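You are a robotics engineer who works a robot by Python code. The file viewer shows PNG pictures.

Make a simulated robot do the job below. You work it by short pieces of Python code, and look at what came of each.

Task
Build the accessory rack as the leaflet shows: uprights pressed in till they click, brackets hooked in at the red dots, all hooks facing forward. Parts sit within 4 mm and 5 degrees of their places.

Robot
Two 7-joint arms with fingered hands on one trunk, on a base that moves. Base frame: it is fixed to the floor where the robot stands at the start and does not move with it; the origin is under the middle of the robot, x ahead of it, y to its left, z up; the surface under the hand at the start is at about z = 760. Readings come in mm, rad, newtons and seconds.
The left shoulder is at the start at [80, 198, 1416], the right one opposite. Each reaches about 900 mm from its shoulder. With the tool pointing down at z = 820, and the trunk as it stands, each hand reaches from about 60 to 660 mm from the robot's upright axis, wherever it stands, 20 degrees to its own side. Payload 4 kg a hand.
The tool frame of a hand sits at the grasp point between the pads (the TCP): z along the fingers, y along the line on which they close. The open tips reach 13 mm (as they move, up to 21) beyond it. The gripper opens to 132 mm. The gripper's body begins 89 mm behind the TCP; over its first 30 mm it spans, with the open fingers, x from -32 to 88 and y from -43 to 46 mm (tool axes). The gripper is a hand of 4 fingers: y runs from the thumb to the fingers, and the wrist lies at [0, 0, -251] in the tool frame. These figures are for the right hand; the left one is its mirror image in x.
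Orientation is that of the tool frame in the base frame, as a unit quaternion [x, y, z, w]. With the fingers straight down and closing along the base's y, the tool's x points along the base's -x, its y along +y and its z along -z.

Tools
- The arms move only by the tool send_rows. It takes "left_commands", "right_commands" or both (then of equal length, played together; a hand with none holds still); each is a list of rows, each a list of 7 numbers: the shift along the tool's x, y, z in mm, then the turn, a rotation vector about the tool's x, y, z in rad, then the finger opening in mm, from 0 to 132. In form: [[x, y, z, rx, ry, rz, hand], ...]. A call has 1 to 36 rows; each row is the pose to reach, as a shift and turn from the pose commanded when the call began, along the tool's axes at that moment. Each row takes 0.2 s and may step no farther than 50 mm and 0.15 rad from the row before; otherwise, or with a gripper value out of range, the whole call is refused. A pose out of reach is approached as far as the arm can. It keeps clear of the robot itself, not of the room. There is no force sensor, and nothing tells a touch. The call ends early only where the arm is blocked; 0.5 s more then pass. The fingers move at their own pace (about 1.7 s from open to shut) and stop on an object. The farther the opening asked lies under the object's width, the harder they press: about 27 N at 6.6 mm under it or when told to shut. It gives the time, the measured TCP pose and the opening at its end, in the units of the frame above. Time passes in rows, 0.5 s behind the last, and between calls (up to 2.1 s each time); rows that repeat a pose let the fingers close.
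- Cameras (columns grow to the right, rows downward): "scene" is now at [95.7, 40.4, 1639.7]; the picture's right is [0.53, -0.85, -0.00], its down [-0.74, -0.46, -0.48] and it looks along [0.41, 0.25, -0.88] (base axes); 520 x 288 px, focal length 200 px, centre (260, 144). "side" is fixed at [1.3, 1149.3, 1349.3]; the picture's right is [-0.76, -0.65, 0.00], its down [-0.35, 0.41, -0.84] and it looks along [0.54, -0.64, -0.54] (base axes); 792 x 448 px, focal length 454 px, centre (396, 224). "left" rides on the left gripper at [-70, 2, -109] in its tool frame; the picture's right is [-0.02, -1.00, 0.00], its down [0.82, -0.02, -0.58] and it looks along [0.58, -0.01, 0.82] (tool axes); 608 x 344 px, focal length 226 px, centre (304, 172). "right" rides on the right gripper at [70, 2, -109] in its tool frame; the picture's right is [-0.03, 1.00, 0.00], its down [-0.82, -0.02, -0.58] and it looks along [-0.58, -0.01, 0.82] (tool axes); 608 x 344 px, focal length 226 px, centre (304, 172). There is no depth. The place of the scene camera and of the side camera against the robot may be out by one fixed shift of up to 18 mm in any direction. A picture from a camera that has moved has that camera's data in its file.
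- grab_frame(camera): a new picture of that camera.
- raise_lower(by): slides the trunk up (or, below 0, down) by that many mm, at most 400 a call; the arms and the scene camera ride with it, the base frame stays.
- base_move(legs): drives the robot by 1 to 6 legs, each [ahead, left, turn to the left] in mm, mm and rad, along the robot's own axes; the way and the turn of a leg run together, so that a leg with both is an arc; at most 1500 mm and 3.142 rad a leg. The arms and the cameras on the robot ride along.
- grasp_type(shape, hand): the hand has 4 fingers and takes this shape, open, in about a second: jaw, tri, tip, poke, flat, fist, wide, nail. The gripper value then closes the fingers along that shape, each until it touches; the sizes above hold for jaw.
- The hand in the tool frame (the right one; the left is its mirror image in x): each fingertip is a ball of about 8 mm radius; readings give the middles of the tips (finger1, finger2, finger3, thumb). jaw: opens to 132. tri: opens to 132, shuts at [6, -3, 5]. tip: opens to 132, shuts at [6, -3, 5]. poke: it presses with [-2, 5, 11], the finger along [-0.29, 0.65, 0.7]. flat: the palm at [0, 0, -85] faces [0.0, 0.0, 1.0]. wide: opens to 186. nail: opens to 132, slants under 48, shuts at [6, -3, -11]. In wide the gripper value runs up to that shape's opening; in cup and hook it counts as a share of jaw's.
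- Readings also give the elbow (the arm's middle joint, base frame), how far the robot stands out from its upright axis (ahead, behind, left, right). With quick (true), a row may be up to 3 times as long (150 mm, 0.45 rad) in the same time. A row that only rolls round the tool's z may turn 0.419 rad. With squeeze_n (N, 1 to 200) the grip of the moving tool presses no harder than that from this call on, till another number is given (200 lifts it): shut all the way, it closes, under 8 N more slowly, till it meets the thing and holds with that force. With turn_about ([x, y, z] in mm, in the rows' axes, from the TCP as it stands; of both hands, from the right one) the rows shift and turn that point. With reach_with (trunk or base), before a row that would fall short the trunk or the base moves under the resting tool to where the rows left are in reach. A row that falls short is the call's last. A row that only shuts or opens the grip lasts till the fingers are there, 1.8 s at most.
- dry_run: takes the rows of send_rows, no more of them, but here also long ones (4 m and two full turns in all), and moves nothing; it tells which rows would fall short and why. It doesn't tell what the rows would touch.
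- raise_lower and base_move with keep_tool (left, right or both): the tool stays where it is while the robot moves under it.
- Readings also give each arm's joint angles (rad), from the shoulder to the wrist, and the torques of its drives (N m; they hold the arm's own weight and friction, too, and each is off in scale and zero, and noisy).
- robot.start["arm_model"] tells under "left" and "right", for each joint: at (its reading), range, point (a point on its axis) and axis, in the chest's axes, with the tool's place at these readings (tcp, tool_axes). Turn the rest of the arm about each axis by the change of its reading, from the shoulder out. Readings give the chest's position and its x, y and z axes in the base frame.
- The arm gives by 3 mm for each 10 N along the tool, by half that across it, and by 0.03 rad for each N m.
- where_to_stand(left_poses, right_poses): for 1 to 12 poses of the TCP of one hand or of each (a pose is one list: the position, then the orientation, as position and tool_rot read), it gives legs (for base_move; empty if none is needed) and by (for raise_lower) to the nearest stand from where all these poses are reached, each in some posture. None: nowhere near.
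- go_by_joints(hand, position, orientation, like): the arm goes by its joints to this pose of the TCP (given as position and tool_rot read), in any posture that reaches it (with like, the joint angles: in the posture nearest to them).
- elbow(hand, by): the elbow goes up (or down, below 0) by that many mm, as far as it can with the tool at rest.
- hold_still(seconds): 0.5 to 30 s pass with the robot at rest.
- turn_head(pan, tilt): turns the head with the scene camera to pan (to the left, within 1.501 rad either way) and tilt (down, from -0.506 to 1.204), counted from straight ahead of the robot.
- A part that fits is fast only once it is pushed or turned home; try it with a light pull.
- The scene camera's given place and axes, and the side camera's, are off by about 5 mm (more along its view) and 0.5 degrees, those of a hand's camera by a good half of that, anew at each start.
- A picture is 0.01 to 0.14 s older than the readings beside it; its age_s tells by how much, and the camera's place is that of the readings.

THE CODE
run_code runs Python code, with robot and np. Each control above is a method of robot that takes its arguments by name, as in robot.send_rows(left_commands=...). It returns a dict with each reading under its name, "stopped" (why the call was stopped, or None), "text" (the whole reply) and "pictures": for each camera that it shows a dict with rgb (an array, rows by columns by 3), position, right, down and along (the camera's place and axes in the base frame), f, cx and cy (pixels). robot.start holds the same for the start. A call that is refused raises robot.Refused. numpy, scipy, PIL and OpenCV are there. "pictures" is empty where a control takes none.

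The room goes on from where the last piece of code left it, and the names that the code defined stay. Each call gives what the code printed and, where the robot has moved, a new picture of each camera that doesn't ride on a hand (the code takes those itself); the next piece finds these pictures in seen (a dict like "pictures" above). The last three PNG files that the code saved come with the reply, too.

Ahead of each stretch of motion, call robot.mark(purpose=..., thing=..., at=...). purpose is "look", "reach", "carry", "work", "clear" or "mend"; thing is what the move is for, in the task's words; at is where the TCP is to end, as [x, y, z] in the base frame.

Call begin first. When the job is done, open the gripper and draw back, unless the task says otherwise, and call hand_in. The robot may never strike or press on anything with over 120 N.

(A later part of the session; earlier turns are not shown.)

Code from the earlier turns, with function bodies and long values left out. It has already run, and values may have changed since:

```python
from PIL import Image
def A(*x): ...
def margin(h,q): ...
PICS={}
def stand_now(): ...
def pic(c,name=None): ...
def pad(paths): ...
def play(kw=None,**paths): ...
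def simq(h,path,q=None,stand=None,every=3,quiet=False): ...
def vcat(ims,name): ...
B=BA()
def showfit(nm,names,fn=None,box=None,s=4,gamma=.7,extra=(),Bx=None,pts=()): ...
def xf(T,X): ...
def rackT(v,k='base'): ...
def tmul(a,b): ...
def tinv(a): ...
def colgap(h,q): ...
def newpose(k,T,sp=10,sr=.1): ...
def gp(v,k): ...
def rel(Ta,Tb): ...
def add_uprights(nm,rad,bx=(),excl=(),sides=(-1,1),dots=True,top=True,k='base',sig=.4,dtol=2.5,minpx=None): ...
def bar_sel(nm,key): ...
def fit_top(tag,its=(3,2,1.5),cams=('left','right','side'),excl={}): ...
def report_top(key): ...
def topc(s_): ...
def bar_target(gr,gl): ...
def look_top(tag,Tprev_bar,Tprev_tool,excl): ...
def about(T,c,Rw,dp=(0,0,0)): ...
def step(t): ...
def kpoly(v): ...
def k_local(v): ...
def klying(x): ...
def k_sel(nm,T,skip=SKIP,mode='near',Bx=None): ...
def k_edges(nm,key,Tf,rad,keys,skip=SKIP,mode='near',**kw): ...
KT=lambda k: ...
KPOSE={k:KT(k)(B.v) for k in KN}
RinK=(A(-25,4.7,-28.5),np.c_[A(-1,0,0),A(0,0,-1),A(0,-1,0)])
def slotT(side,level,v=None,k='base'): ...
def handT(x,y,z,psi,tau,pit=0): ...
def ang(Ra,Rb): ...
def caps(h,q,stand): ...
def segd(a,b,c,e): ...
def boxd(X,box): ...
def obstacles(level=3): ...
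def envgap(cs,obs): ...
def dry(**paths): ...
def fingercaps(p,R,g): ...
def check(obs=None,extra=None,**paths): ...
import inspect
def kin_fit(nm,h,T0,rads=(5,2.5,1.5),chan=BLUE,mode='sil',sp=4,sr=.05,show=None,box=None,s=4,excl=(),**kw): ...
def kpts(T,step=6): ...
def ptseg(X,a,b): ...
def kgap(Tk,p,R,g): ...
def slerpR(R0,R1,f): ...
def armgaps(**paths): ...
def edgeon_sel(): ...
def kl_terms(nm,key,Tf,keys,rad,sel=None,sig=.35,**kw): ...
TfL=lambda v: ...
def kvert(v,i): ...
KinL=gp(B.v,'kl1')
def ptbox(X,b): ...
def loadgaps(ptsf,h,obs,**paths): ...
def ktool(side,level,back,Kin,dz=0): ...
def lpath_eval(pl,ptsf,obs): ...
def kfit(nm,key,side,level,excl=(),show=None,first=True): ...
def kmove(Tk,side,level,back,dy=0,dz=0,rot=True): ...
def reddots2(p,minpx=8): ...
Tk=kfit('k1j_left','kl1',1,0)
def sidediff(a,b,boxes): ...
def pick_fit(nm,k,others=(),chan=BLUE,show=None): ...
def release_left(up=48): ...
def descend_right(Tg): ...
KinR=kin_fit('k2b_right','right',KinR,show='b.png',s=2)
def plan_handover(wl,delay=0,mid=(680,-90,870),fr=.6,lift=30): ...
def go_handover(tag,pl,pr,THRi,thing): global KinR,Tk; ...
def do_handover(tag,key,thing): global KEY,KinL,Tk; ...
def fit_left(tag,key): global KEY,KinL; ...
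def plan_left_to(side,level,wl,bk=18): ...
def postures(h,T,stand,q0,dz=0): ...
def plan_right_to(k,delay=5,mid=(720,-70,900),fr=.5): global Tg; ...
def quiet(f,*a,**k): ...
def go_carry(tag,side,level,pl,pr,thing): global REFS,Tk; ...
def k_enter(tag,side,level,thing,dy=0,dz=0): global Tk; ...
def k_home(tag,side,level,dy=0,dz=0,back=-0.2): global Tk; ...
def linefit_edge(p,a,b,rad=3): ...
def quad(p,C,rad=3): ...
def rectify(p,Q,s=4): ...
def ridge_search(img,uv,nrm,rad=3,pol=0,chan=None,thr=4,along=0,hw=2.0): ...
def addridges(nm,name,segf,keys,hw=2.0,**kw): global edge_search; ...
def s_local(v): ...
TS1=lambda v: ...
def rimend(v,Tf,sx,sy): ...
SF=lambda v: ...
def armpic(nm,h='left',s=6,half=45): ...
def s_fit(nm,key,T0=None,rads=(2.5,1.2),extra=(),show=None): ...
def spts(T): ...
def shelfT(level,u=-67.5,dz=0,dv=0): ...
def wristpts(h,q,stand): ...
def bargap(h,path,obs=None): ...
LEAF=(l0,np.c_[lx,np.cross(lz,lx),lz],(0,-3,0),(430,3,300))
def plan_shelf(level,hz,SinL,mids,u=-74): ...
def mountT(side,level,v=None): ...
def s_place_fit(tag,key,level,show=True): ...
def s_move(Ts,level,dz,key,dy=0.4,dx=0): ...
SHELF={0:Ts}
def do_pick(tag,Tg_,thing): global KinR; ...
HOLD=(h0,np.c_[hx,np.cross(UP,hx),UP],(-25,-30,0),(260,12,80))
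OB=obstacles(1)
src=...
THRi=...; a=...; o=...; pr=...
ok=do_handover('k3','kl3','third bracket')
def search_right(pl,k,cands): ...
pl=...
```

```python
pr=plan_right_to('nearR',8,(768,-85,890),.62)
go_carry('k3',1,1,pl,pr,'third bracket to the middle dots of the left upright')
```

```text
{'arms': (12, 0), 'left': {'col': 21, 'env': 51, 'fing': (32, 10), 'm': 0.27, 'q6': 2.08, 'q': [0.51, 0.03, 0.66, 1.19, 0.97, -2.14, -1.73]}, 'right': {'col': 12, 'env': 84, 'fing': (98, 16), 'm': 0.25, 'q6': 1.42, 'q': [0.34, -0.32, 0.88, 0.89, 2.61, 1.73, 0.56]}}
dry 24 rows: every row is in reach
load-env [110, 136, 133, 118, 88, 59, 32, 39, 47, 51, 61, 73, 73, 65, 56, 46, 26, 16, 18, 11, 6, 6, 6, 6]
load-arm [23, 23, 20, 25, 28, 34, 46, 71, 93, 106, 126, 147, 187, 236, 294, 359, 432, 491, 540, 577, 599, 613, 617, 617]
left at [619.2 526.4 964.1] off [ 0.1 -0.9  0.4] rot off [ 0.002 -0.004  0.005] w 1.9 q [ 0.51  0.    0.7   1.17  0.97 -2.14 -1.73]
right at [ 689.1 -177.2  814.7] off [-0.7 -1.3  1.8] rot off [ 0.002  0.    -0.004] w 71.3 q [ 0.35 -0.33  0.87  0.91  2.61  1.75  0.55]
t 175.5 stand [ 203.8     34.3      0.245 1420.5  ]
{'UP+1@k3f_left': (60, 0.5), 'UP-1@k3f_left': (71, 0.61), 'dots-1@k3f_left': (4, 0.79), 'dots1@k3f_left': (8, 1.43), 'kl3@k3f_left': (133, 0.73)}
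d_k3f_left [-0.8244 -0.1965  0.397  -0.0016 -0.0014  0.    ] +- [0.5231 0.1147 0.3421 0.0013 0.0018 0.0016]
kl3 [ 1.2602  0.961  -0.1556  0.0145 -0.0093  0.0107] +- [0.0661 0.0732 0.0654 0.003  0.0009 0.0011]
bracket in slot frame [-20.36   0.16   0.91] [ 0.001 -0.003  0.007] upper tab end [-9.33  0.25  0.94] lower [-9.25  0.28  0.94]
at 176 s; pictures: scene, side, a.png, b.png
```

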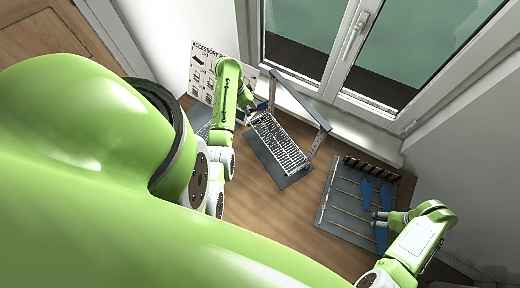

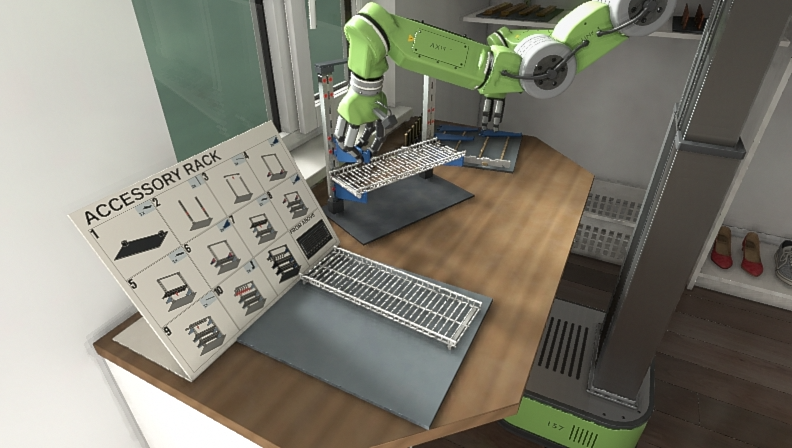

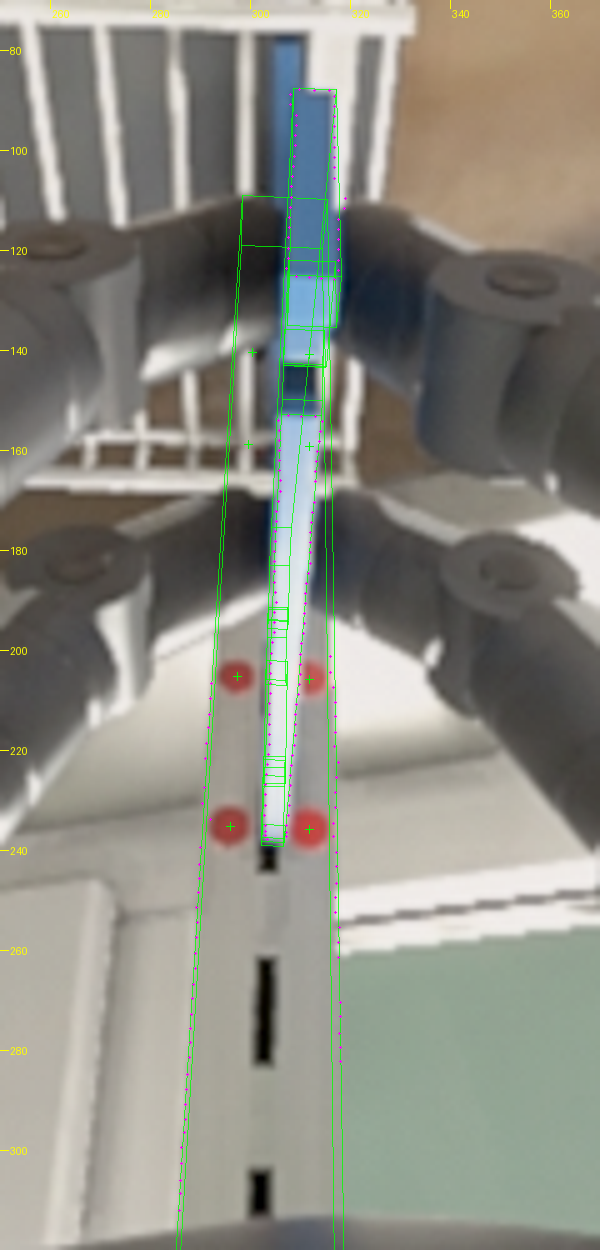

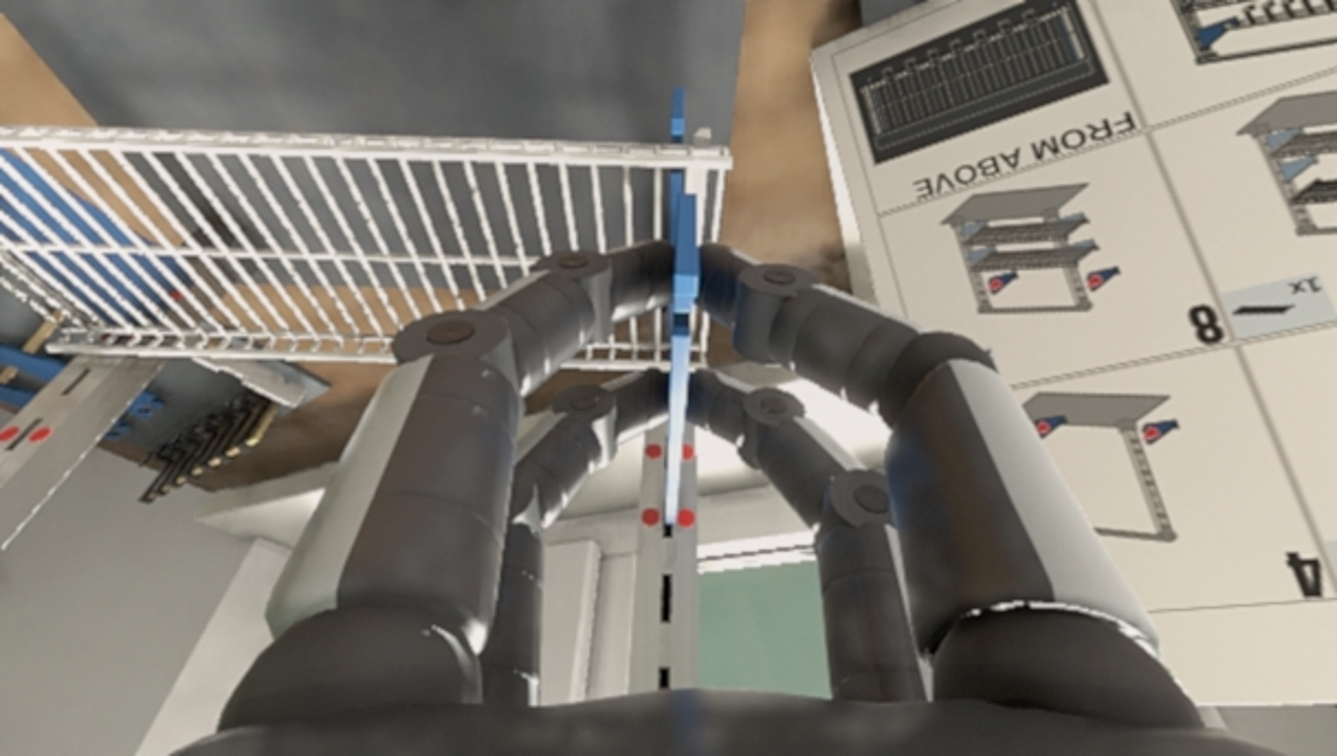

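```python
F=k_enter('k3',1,1,'hook the third bracket into the left upright',dy=-0.15)
E=tmul(tinv(slotT(1,1)),Tk);Image.open('a.png').save('b.png')
if np.linalg.norm(F)<2.5 and E[0][0]>-9.6:
    print(k_home('k3',1,1,dy=0,dz=0))
    if 'k3j_side' in PICS: print(sidediff('k1e_side','k3j_side',[(310,55,332,100),(350,222,400,248),(440,180,480,210)]))
```

```text
left at [631.4 523.2 963.1] off [ 0.8 -1.2  0.3] rot off [ 0.003 -0.002  0.005] w 1.9 q [ 0.48  0.03  0.69  1.15  0.96 -2.12 -1.72]
t 176.6 stand [ 203.8     34.3      0.245 1420.5  ]
F [-0.4 -0.5  0.1]
{'UP+1@k3g_left': (57, 0.5), 'UP-1@k3g_left': (63, 0.73), 'dots-1@k3g_left': (4, 1.03), 'dots1@k3g_left': (8, 1.19), 'kl3@k3g_left': (132, 0.57)}
d_k3g_left [-1.5603 -0.0532  0.0936 -0.001  -0.0002 -0.0008] +- [0.4936 0.1032 0.3292 0.0013 0.0018 0.0016]
kl3 [ 1.2569  0.9005 -0.1425  0.0143 -0.0101  0.0097] +- [0.0602 0.0601 0.0648 0.0026 0.0008 0.0009]
bracket in slot frame [-7.88 -0.46  0.21] [0.001 0.    0.007] upper tab end [ 3.12 -0.37  0.21] lower [ 3.12 -0.34  0.21]
F in [-1.6 -1.3 -0.1]
in: [-0.36  0.69 -0.59]
F down [-2.7 -0.8  2.7]
down: [ 0.03  0.11 -7.42] [-0.001  0.001  0.002]
F pull [ 6.  -0.2  2. ]
pull: [-1.28 -0.21 -7.6 ] [ 0.001 -0.006  0.005]
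left at [637.4 523.8 955.7] off [ 3.1 -0.1  2.7] rot off [ 0.001 -0.006  0.001] w 2.1 q [ 0.48  0.05  0.66  1.13  0.94 -2.08 -1.74]
t 179.0 stand [ 205.7     33.6      0.244 1422.2  ]
True
[(0.996, [0.05000000074505806, -0.009999999776482582]), (0.808, [0.5400000214576721, -0.3100000023841858]), (0.967, [-0.1899999976158142, 0.09000000357627869])]
at 179 s; pictures: scene, side, b.png, a.png
```

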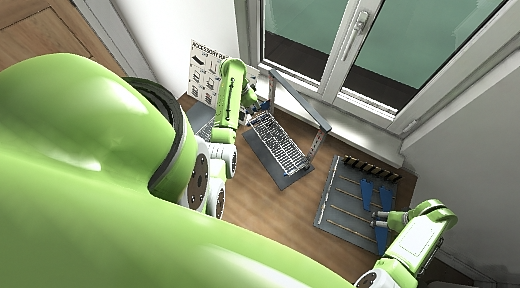

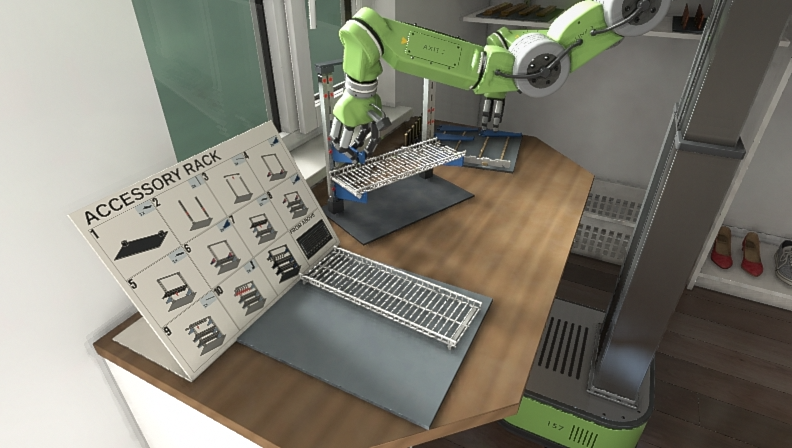

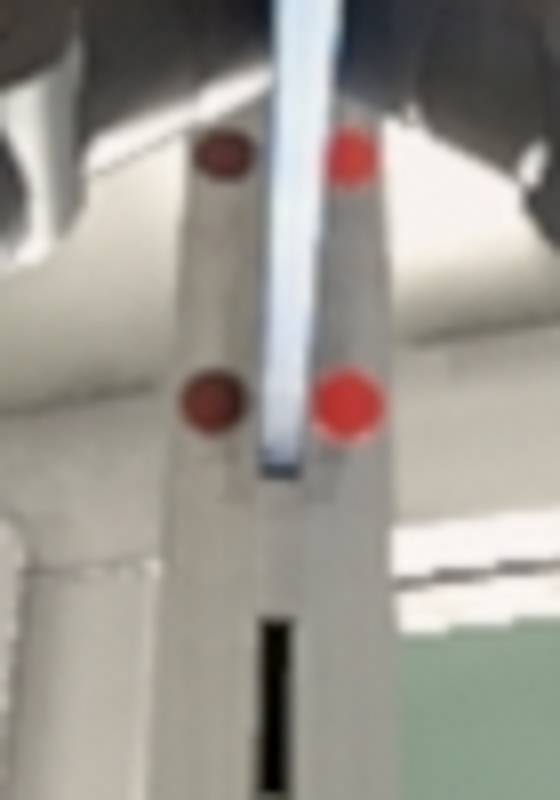

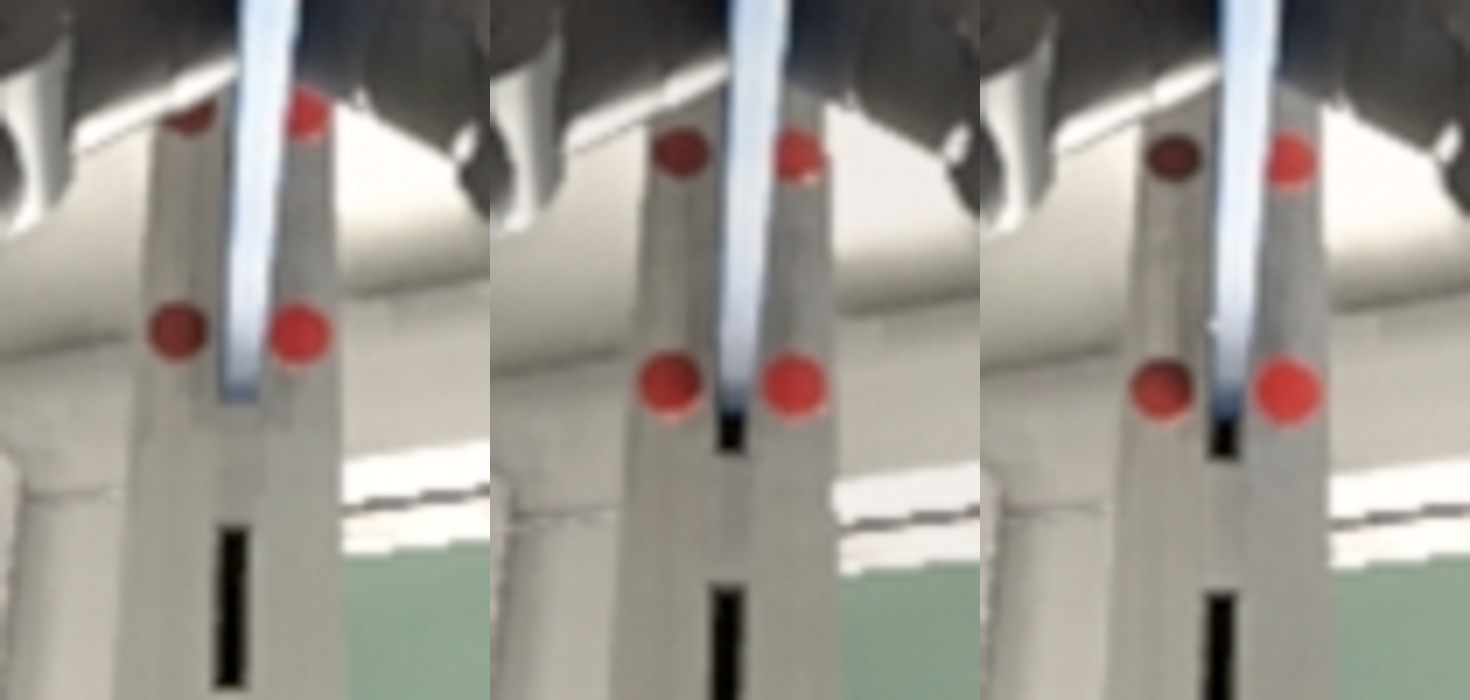

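```python
pic('right','k4a_right');Tg=tmul(KPOSE['nearR'],RinK)
Tg2=pick_fit('k4a_right','nearR',show='a.png');print(rel(Tg,Tg2))
if np.linalg.norm(rel(Tg,Tg2)[0])<3.5:
    pl=release_left(52);robot.mark(purpose='clear',thing='third bracket, hooked in',at=pl[-1][0].tolist())
    r=play(left=pl);pic('left','k4b_left')
    do_pick('k4',Tg2,'fourth bracket')
    OB=obstacles(1);OB.insert(3,LEAF);OB.insert(3,HOLD);OB.insert(3,(*rackT(B.v),(-136,146,141),(0,154,207)))
    for mid,fr in [((755,-100,880),.45),((765,-90,885),.4)]:
        pl,pr,THRi,o,a=plan_handover([(618,380,1035,.4),(565,160,1060,.85),(645,-30,1035,1)],mid=mid,fr=fr,lift=30);print(bargap('left',pl))
```

```text
{'KnearR@k4a_right': (214, 0.32)}
d_k4a_right [-0.6751 -0.2687 -0.33   -0.0007  0.0002 -0.0027] +- [0.2306 0.1872 0.2385 0.0028 0.0028 0.002 ]
KnearR [ 723.6063 -192.9461  777.7       0.3804] +- [0.1171 0.1668 3.     0.0018]
(array([-0.78,  1.23, -0.24]), array([ 0.005, -0.003, -0.008]))
right at [ 690.4 -173.1  782.2] off [0.3 1.3 1. ] rot off [-0.001 -0.003 -0.004] w 53.9 q [ 0.34 -0.26  0.77  0.86  2.65  1.63  0.6 ]
t 183.8 stand [ 204.6     35.1      0.245 1421.   ]
[[18.8, 30.7, 5.0], [-18.0, 35.6, 4.6], [-18.1, -35.8, 5.6], [17.7, -35.9, 5.2]]
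k4b_right n 212 rms 0.26 d [ 2.268 -0.206  1.022 -0.005  0.001  0.043] sd [0.218 0.069 0.224 0.005 0.007 0.002]
[-22.732 -28.706   5.722]
{'arms': (30, 19), 'left': {'col': 13, 'env': 61, 'fing': (14, 0), 'm': 0.28, 'q6': 2.14, 'q': [-0.96, 0.49, 0.74, 0.35, 0.52, -2.14, 1.17]}, 'right': {'col': 9, 'env': 69, 'fing': (106, 7), 'm': 0.22, 'q6': 1.32, 'q': [-0.9, -0.39, 0.52, 0.94, 1.0, 1.69, 1.52]}}
dry 20 rows: every row is in reach
20 16 [254, 247, 241, 243, 252, 265, 260, 198, 140, 89, 69, 51, 56, 62, 57, 59, 52, 39, 32, 30]
load-env [171, 170, 162, 147, 131, 117, 107, 101, 103, 111, 118, 126, 133, 140, 142, 137, 137, 137, 137, 137]
load-arm [647, 632, 602, 562, 520, 480, 439, 399, 356, 313, 272, 223, 174, 127, 96, 77, 60, 36, 21, 18]
[93, 87, 79, 70, 61, 55, 52, 51, 51, 52, 67, 85, 104, 128, 156, 188, 212, 226, 232, 235]
{'arms': (30, 19), 'left': {'col': 13, 'env': 61, 'fing': (14, 0), 'm': 0.28, 'q6': 2.14, 'q': [-0.96, 0.49, 0.74, 0.35, 0.52, -2.14, 1.17]}, 'right': {'col': 14, 'env': 69, 'fing': (97, 7), 'm': 0.22, 'q6': 1.38, 'q': [-0.9, -0.4, 0.53, 0.93, 1.0, 1.69, 1.52]}}
dry 20 rows: every row is in reach
20 16 [254, 247, 242, 245, 254, 267, 245, 180, 122, 76, 58, 43, 51, 60, 57, 59, 52, 39, 32, 30]
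load-env [171, 170, 159, 140, 120, 105, 94, 91, 98, 107, 115, 124, 131, 140, 141, 137, 137, 137, 137, 137]
load-arm [647, 631, 600, 557, 512, 469, 426, 384, 341, 302, 264, 218, 170, 126, 95, 77, 60, 36, 21, 18]
[93, 87, 79, 70, 61, 55, 52, 51, 51, 52, 67, 85, 104, 128, 156, 188, 212, 226, 232, 235]
at 184 s; pictures: scene, side, a.png, b.png
```

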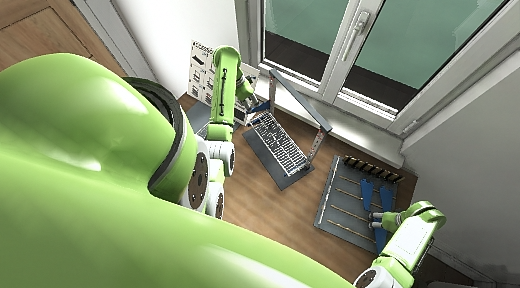

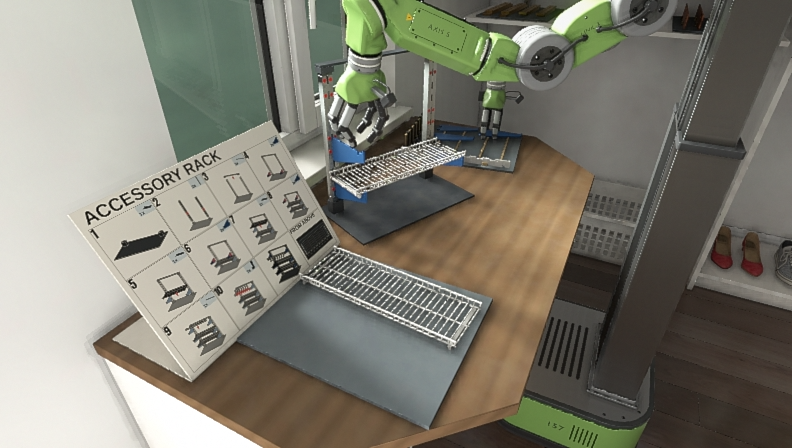

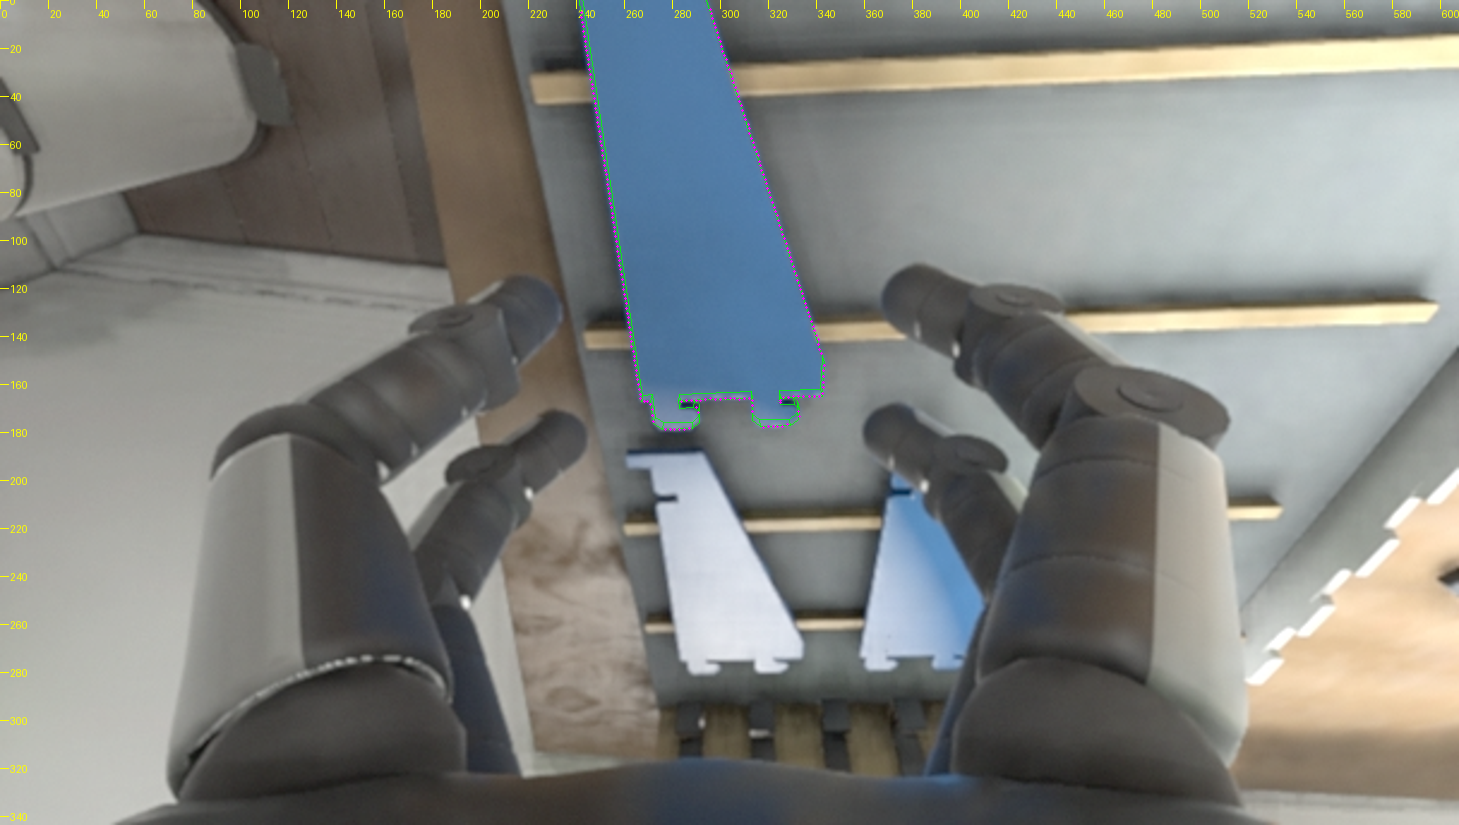

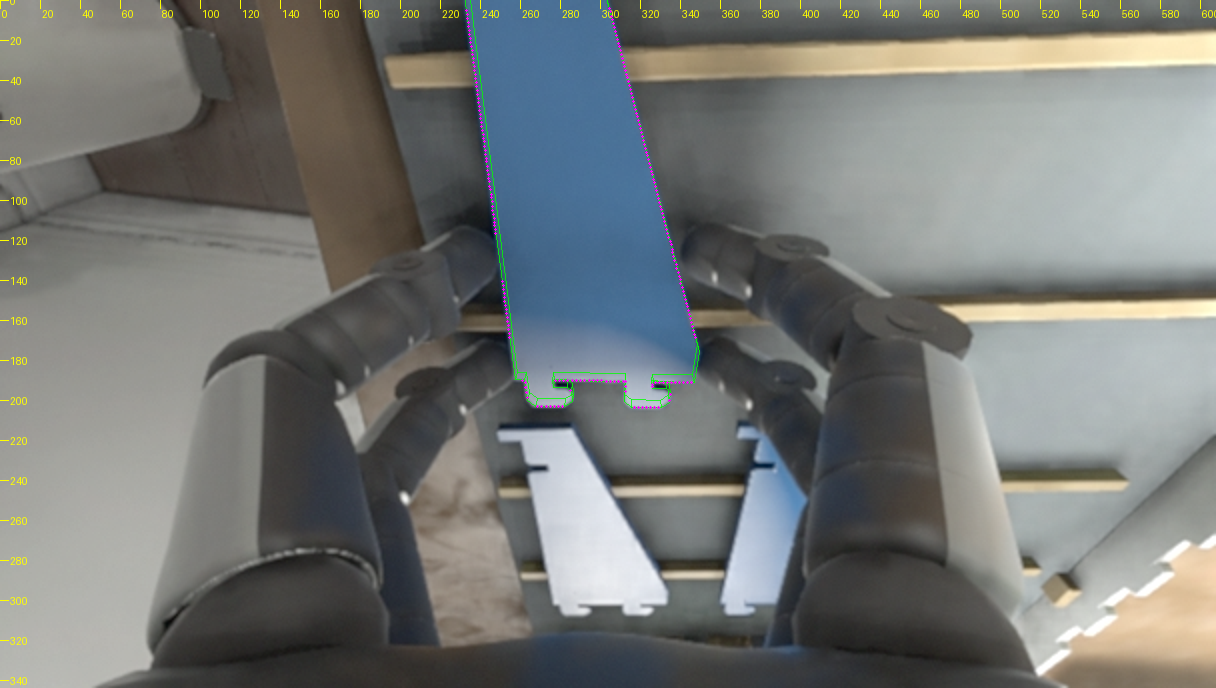

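```python
r=go_handover('k4',pl,pr,THRi,'fourth bracket');Image.open('b.png').save('c.png')
if not r.get('stopped') and abs(KinR[0]-A(-24,-28.5,3.7)).max()<3.5:
    ok=do_handover('k4','kl4','fourth bracket');print(ok)
    if ok:
        pl=plan_left_to(-1,1,[(550,130,1045,.25),(535,220,1005,.7)]);print(lpath_eval(pl,lambda T:kpts(tmul(T,KinL)),OB),bargap('left',pl))
        search_right(pl,'farM',[(6,(720,-90,890),.35),(7,(740,-90,890),.4),(5,(730,-100,890),.35)])
```

```text
left at [661.5 -53.9 977.7] off [ 0.3 -1.   1. ] rot off [-0.003  0.001 -0.003] w 26.7 q [-0.96  0.48  0.75  0.36  0.52 -2.15  1.17]
right at [673.7  18.5 918.3] off [ 1.2 -0.   0.8] rot off [0.005 0.004 0.003] w 48.6 q [-0.9  -0.39  0.53  0.93  1.    1.69  1.52]
t 189.7 stand [ 204.8     32.       0.245 1422.8  ]
[[17.1, 23.9, 3.0], [-17.9, 34.3, 5.7], [-17.8, -34.3, 5.6], [17.6, -31.4, 5.3]]
k4c_right n 182 rms 0.31 d [ 0.042 -0.257 -2.289  0.015 -0.009  0.   ] sd [0.249 0.076 0.241 0.005 0.008 0.002]
[-22.691 -28.963   3.433]
d_k4c_left [-0.6256  0.1375 -0.459   0.0001 -0.0004  0.001 ] +- [0.4496 0.4649 0.5167 0.0016 0.0017 0.0017]
(array([ 0.05, -1.29, -0.73]), array([-0.007,  0.006,  0.001]))
[[-17.5, 6.9, 5.2], [18.5, 7.1, 4.9], [17.2, -6.8, 5.3], [-18.2, -7.4, 4.3]]
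left at [662.4 -41.5 936.4] off [ 1.   0.4 -0.5] rot off [0.005 0.005 0.003] w 0.1 q [-0.94  0.48  0.65  0.38  0.45 -2.03  1.11]
right at [643.1  26.1 918.1] off [-0.4 -0.2 -0.3] rot off [0.006 0.003 0.004] w 70.7 q [-1.02 -0.41  0.54  0.93  1.    1.83  1.46]
t 194.4 stand [ 204.7     32.2      0.245 1422.8  ]
{'kl4@k4e_right': (175, 0.49), 'kl4@k4e_left': (161, 0.74)}
kl4 [ 0.2028  0.2607 -1.8717  0.0158  0.0031  0.0056] +- [0.1498 0.1037 0.2917 0.0037 0.0017 0.0013]
d_k4e_left [-1.1958 -0.2221 -0.4469  0.0006 -0.0012  0.0011] +- [0.4508 0.4427 0.4441 0.0015 0.0017 0.0017]
(array([-0.29, -0.26,  1.86]), array([ 0.017, -0.003, -0.001]))
True
([102, 101, 100, 99, 98, 98, 97, 96, 94, 92, 89, 84, 79, 71, 65, 60, 54, 50, 50, 50], [110, 134, 133, 122, 98, 70, 46, 39, 47, 47, 44, 41, 40, 39, 35, 30, 26, 19, 10, 6]) [223, 221, 217, 205, 183, 155, 135, 121, 112, 107, 104, 103, 105, 108, 111, 111, 111, 107, 97, 93]
6 (720, -90, 890) 0.35 rows 22 arms 36 load 28 m 0.2 col 43
7 (740, -90, 890) 0.4 rows 23 arms 36 load 28 m 0.2 col 43
5 (730, -100, 890) 0.35 rows 21 arms 37 load 28 m 0.19 col 42
at 194 s; pictures: scene, side, b.png, c.png, a.png
```

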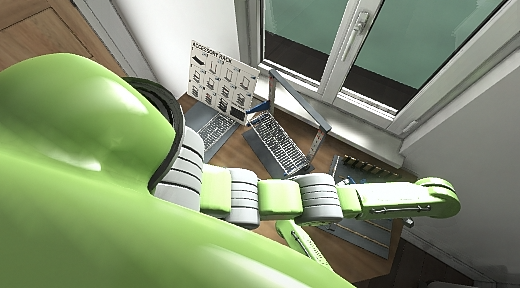

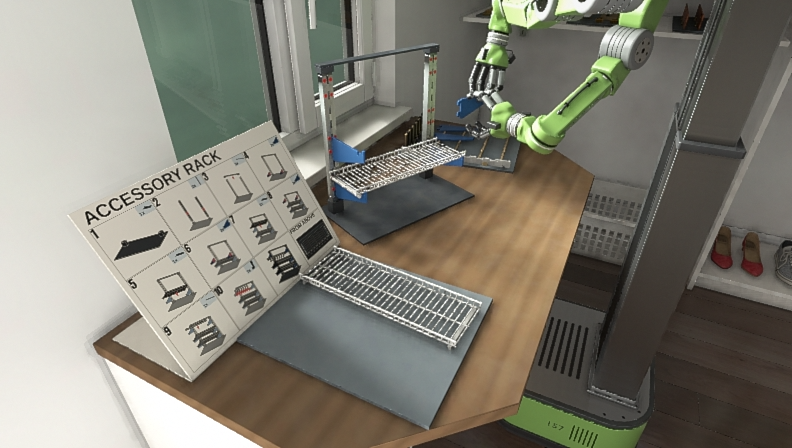

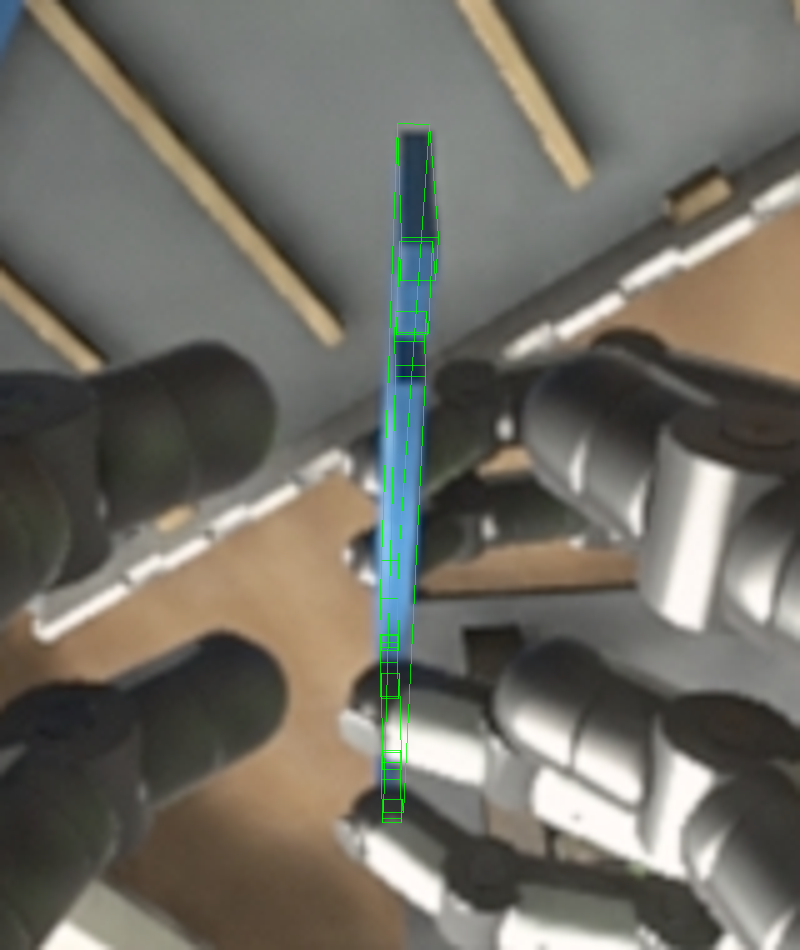

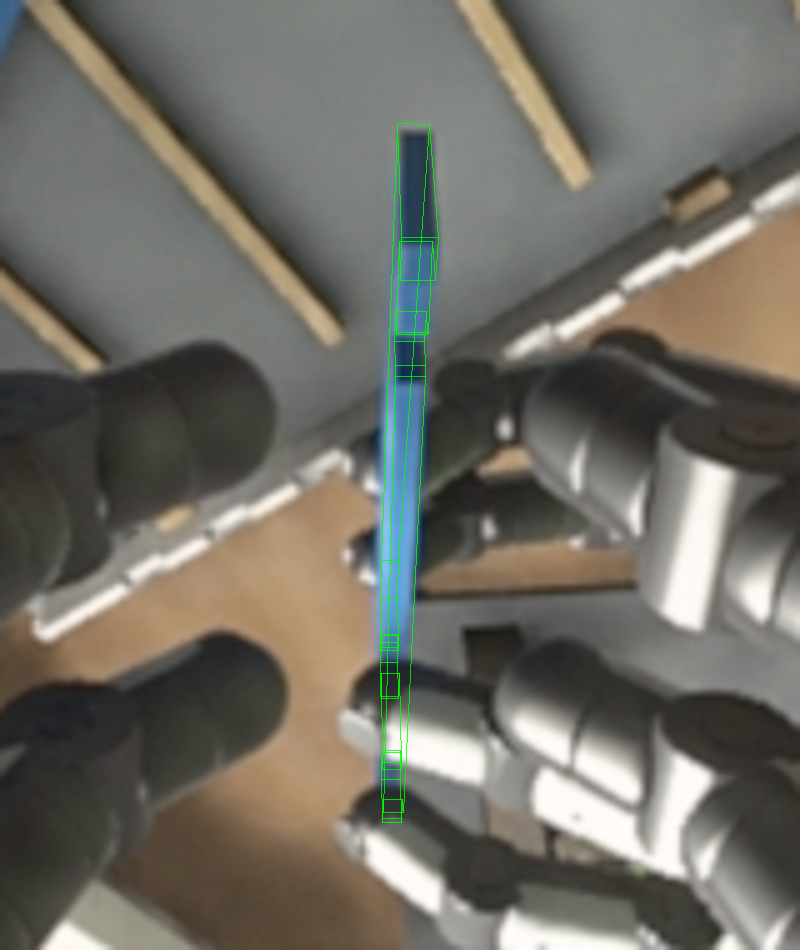

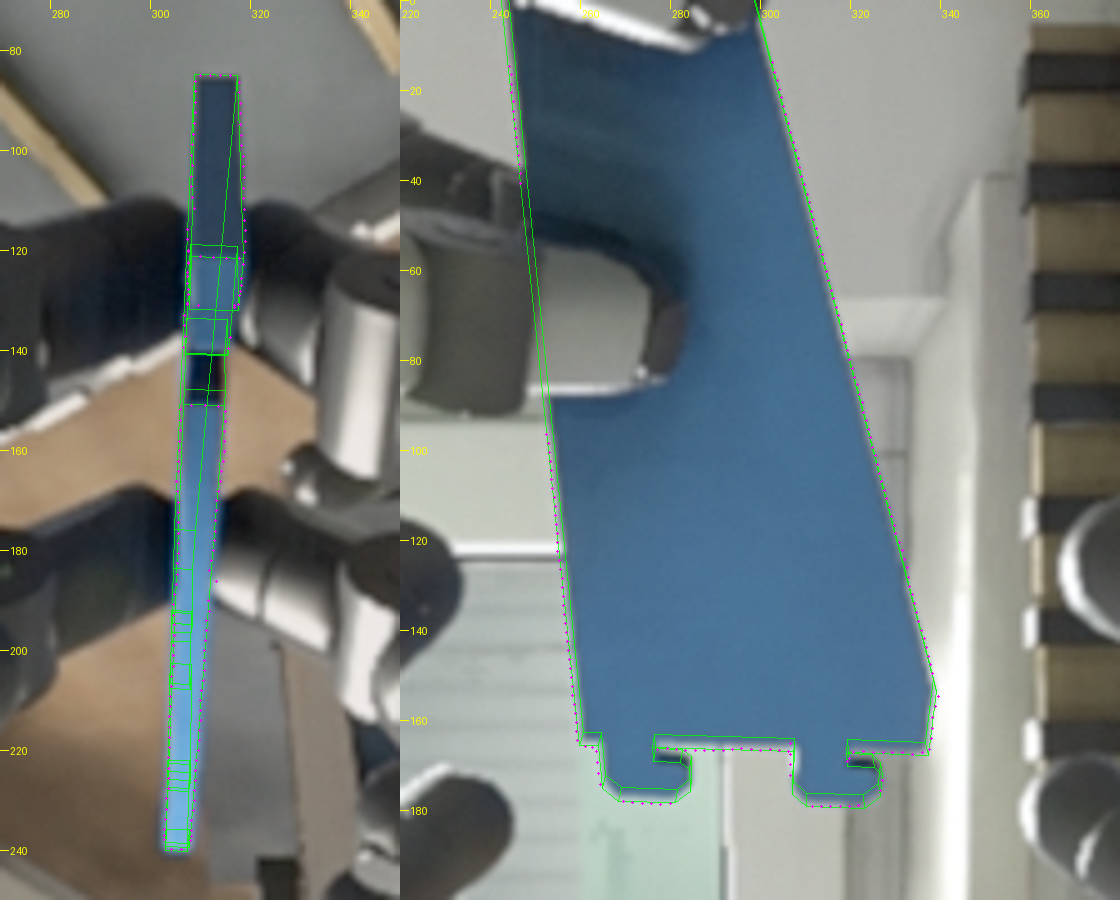

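```python
pr=plan_right_to('farM',5,(730,-100,890),.35)
go_carry('k4',-1,1,pl,pr,'fourth bracket to the middle dots of the right upright')
```

```text
{'arms': (13, 0), 'left': {'col': 50, 'env': 89, 'fing': (47, 18), 'm': 0.37, 'q6': 2.02, 'q': [-0.23, -0.71, 0.96, 1.65, 0.75, -2.03, -1.1]}, 'right': {'col': 42, 'env': 67, 'fing': (33, 20), 'm': 0.19, 'q6': 1.23, 'q': [0.04, 0.25, 0.56, 0.53, 2.67, 1.6, 0.92]}}
dry 21 rows: every row is in reach
load-env [110, 134, 133, 122, 98, 70, 46, 39, 47, 47, 44, 41, 40, 39, 35, 30, 26, 19, 10, 6, 6]
load-arm [22, 21, 19, 23, 25, 28, 56, 52, 36, 56, 91, 121, 156, 187, 204, 219, 236, 236, 230, 231, 232]
left at [560.6 229.9 963.6] off [-1.8 -1.4  0. ] rot off [-0.001 -0.002  0.002] w 0.2 q [-0.24 -0.68  0.89  1.71  0.76 -2.06 -1.06]
right at [794.3 -43.8 812.2] off [-1.  -0.7 -0.7] rot off [-0.002 -0.     0.   ] w 70.7 q [0.04 0.24 0.56 0.54 2.66 1.6  0.92]
t 199.5 stand [ 203.9     34.3      0.245 1423.3  ]
{'UP-1@k4f_left': (53, 0.49), 'UP+1@k4f_left': (68, 0.81), 'dots-1@k4f_left': (8, 1.31), 'dots1@k4f_left': (2, 0.04), 'kl4@k4f_left': (126, 0.51)}
d_k4f_left [ 0.2568  0.6954  0.4137 -0.0001 -0.0013  0.0001] +- [0.4776 0.2722 0.3535 0.0013 0.002  0.0017]
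kl4 [ 0.1435  0.0416 -1.8696  0.0151  0.0025  0.0035] +- [0.0612 0.0697 0.0631 0.0029 0.0009 0.0011]
bracket in slot frame [-21.05  -0.     0.75] [-0.001 -0.004  0.005] upper tab end [-10.01   0.05   0.79] lower [-9.89  0.01  0.79]
at 200 s; pictures: scene, side, a.png, b.png
```

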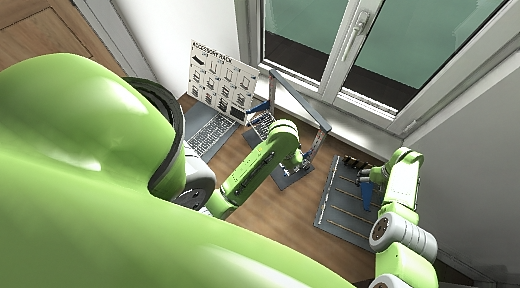

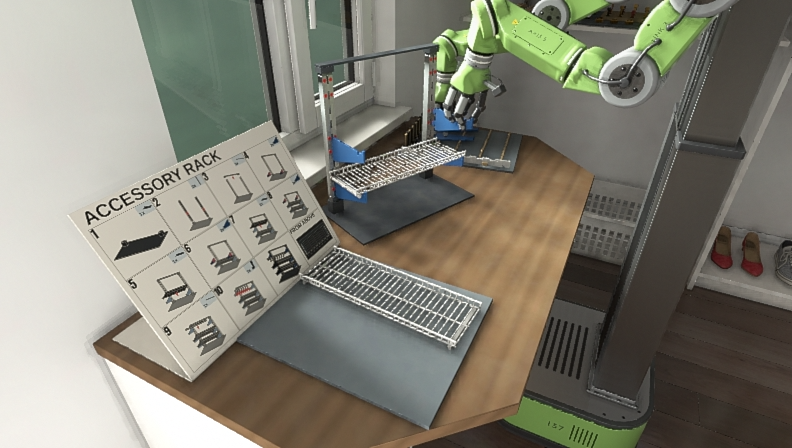

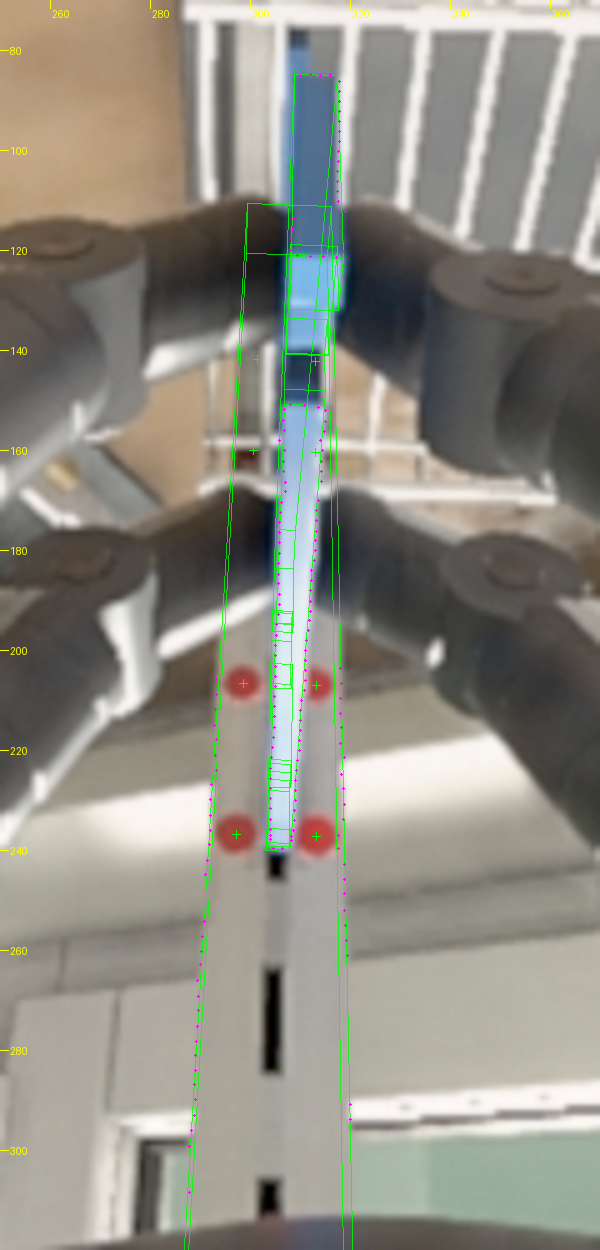

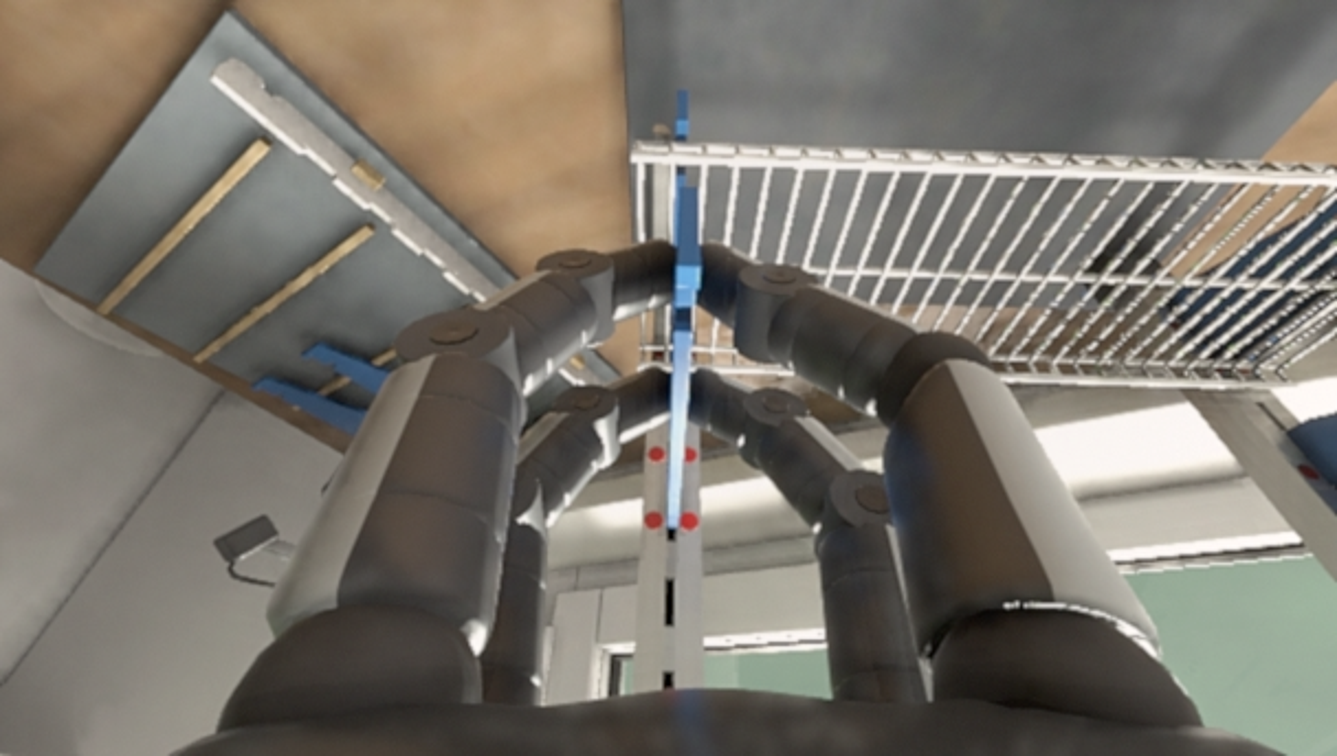

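```python
src=inspect.getsource(k_home).replace("pC-4.0*uR","pC-3.2*uR");exec(src);KH_SRC=src
F=k_enter('k4',-1,1,'hook the fourth bracket into the right upright',dy=0.1)
E=tmul(tinv(slotT(-1,1)),Tk);Image.open('a.png').save('b.png')
if np.linalg.norm(F)<2.5 and E[0][0]>-9.6:
    print(k_home('k4',-1,1,dy=(E[0][1]+.08)*.6,dz=0))
    if 'k4j_side' in PICS: print(sidediff('k1e_side','k4j_side',[(310,55,332,100),(350,222,400,248),(440,190,480,210)]))
def shelf_check(key,level,nms,T0):
    newpose(key,T0,2,.015);F_=lambda v:xf(gp(v,key),s_local(v))
    for rad in (2,1.2):
        for nm in nms:
            ex=[(295,70,325,320)]
            addridges(nm,key+'r',F_,[key,'sdim'],hw=3,rad=rad,sel=[0,1,2],sig=.6,thr=12,step=4,neff=8,excl=ex)
            addridges(nm,key+'c',F_,[key,'sdim'],hw=2,rad=rad,sel=list(range(3,32)),sig=.6,thr=12,step=8,neff=1,excl=ex)
        B.solve(free=[key],verbose=False,iters=6)
    print(key,rel(shelfT(level),gp(B.v,key)),B.sd[key].round(3))
shelf_check('SH0',0,['k3f_left','k4f_left'],SHELF[0])
vcat([showfit(nm,['SH0r','SH0c'],None,s=2.4,box=(0,30,608,190)) for nm in('k3f_left','k4f_left')],'c.png')
```

```text
left at [570.8 229.1 962.1] off [-3.8  0.2 -0.7] rot off [ 0.    -0.002  0.004] w 0.2 q [-0.24 -0.64  0.89  1.67  0.76 -2.06 -1.06]
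t 200.4 stand [ 202.4     35.1      0.245 1422.   ]
F [-5.3  0.7  1.3]
{'UP-1@k4g_left': (53, 0.4), 'UP+1@k4g_left': (64, 0.65), 'dots-1@k4g_left': (10, 2.93), 'kl4@k4g_left': (131, 0.73)}
d_k4g_left [-0.7133  0.0492  0.2714  0.0009 -0.0015  0.0005] +- [0.4712 0.2593 0.3335 0.0016 0.002  0.0017]
kl4 [ 0.099  -0.0966 -1.8558  0.0143  0.0016  0.0016] +- [0.0554 0.0582 0.0621 0.0027 0.0008 0.001 ]
bracket in slot frame [-11.04   0.65  -1.19] [-0.001 -0.001  0.008] upper tab end [-0.03  0.74 -1.18] lower [ 0.01  0.73 -1.18]
SH0 (array([ 0.47,  1.07, -1.1 ]), array([-0.015,  0.002, -0.006])) [0.125 0.119 0.111 0.001 0.002 0.001]
at 200 s; pictures: scene, side, a.png, b.png, c.png
```

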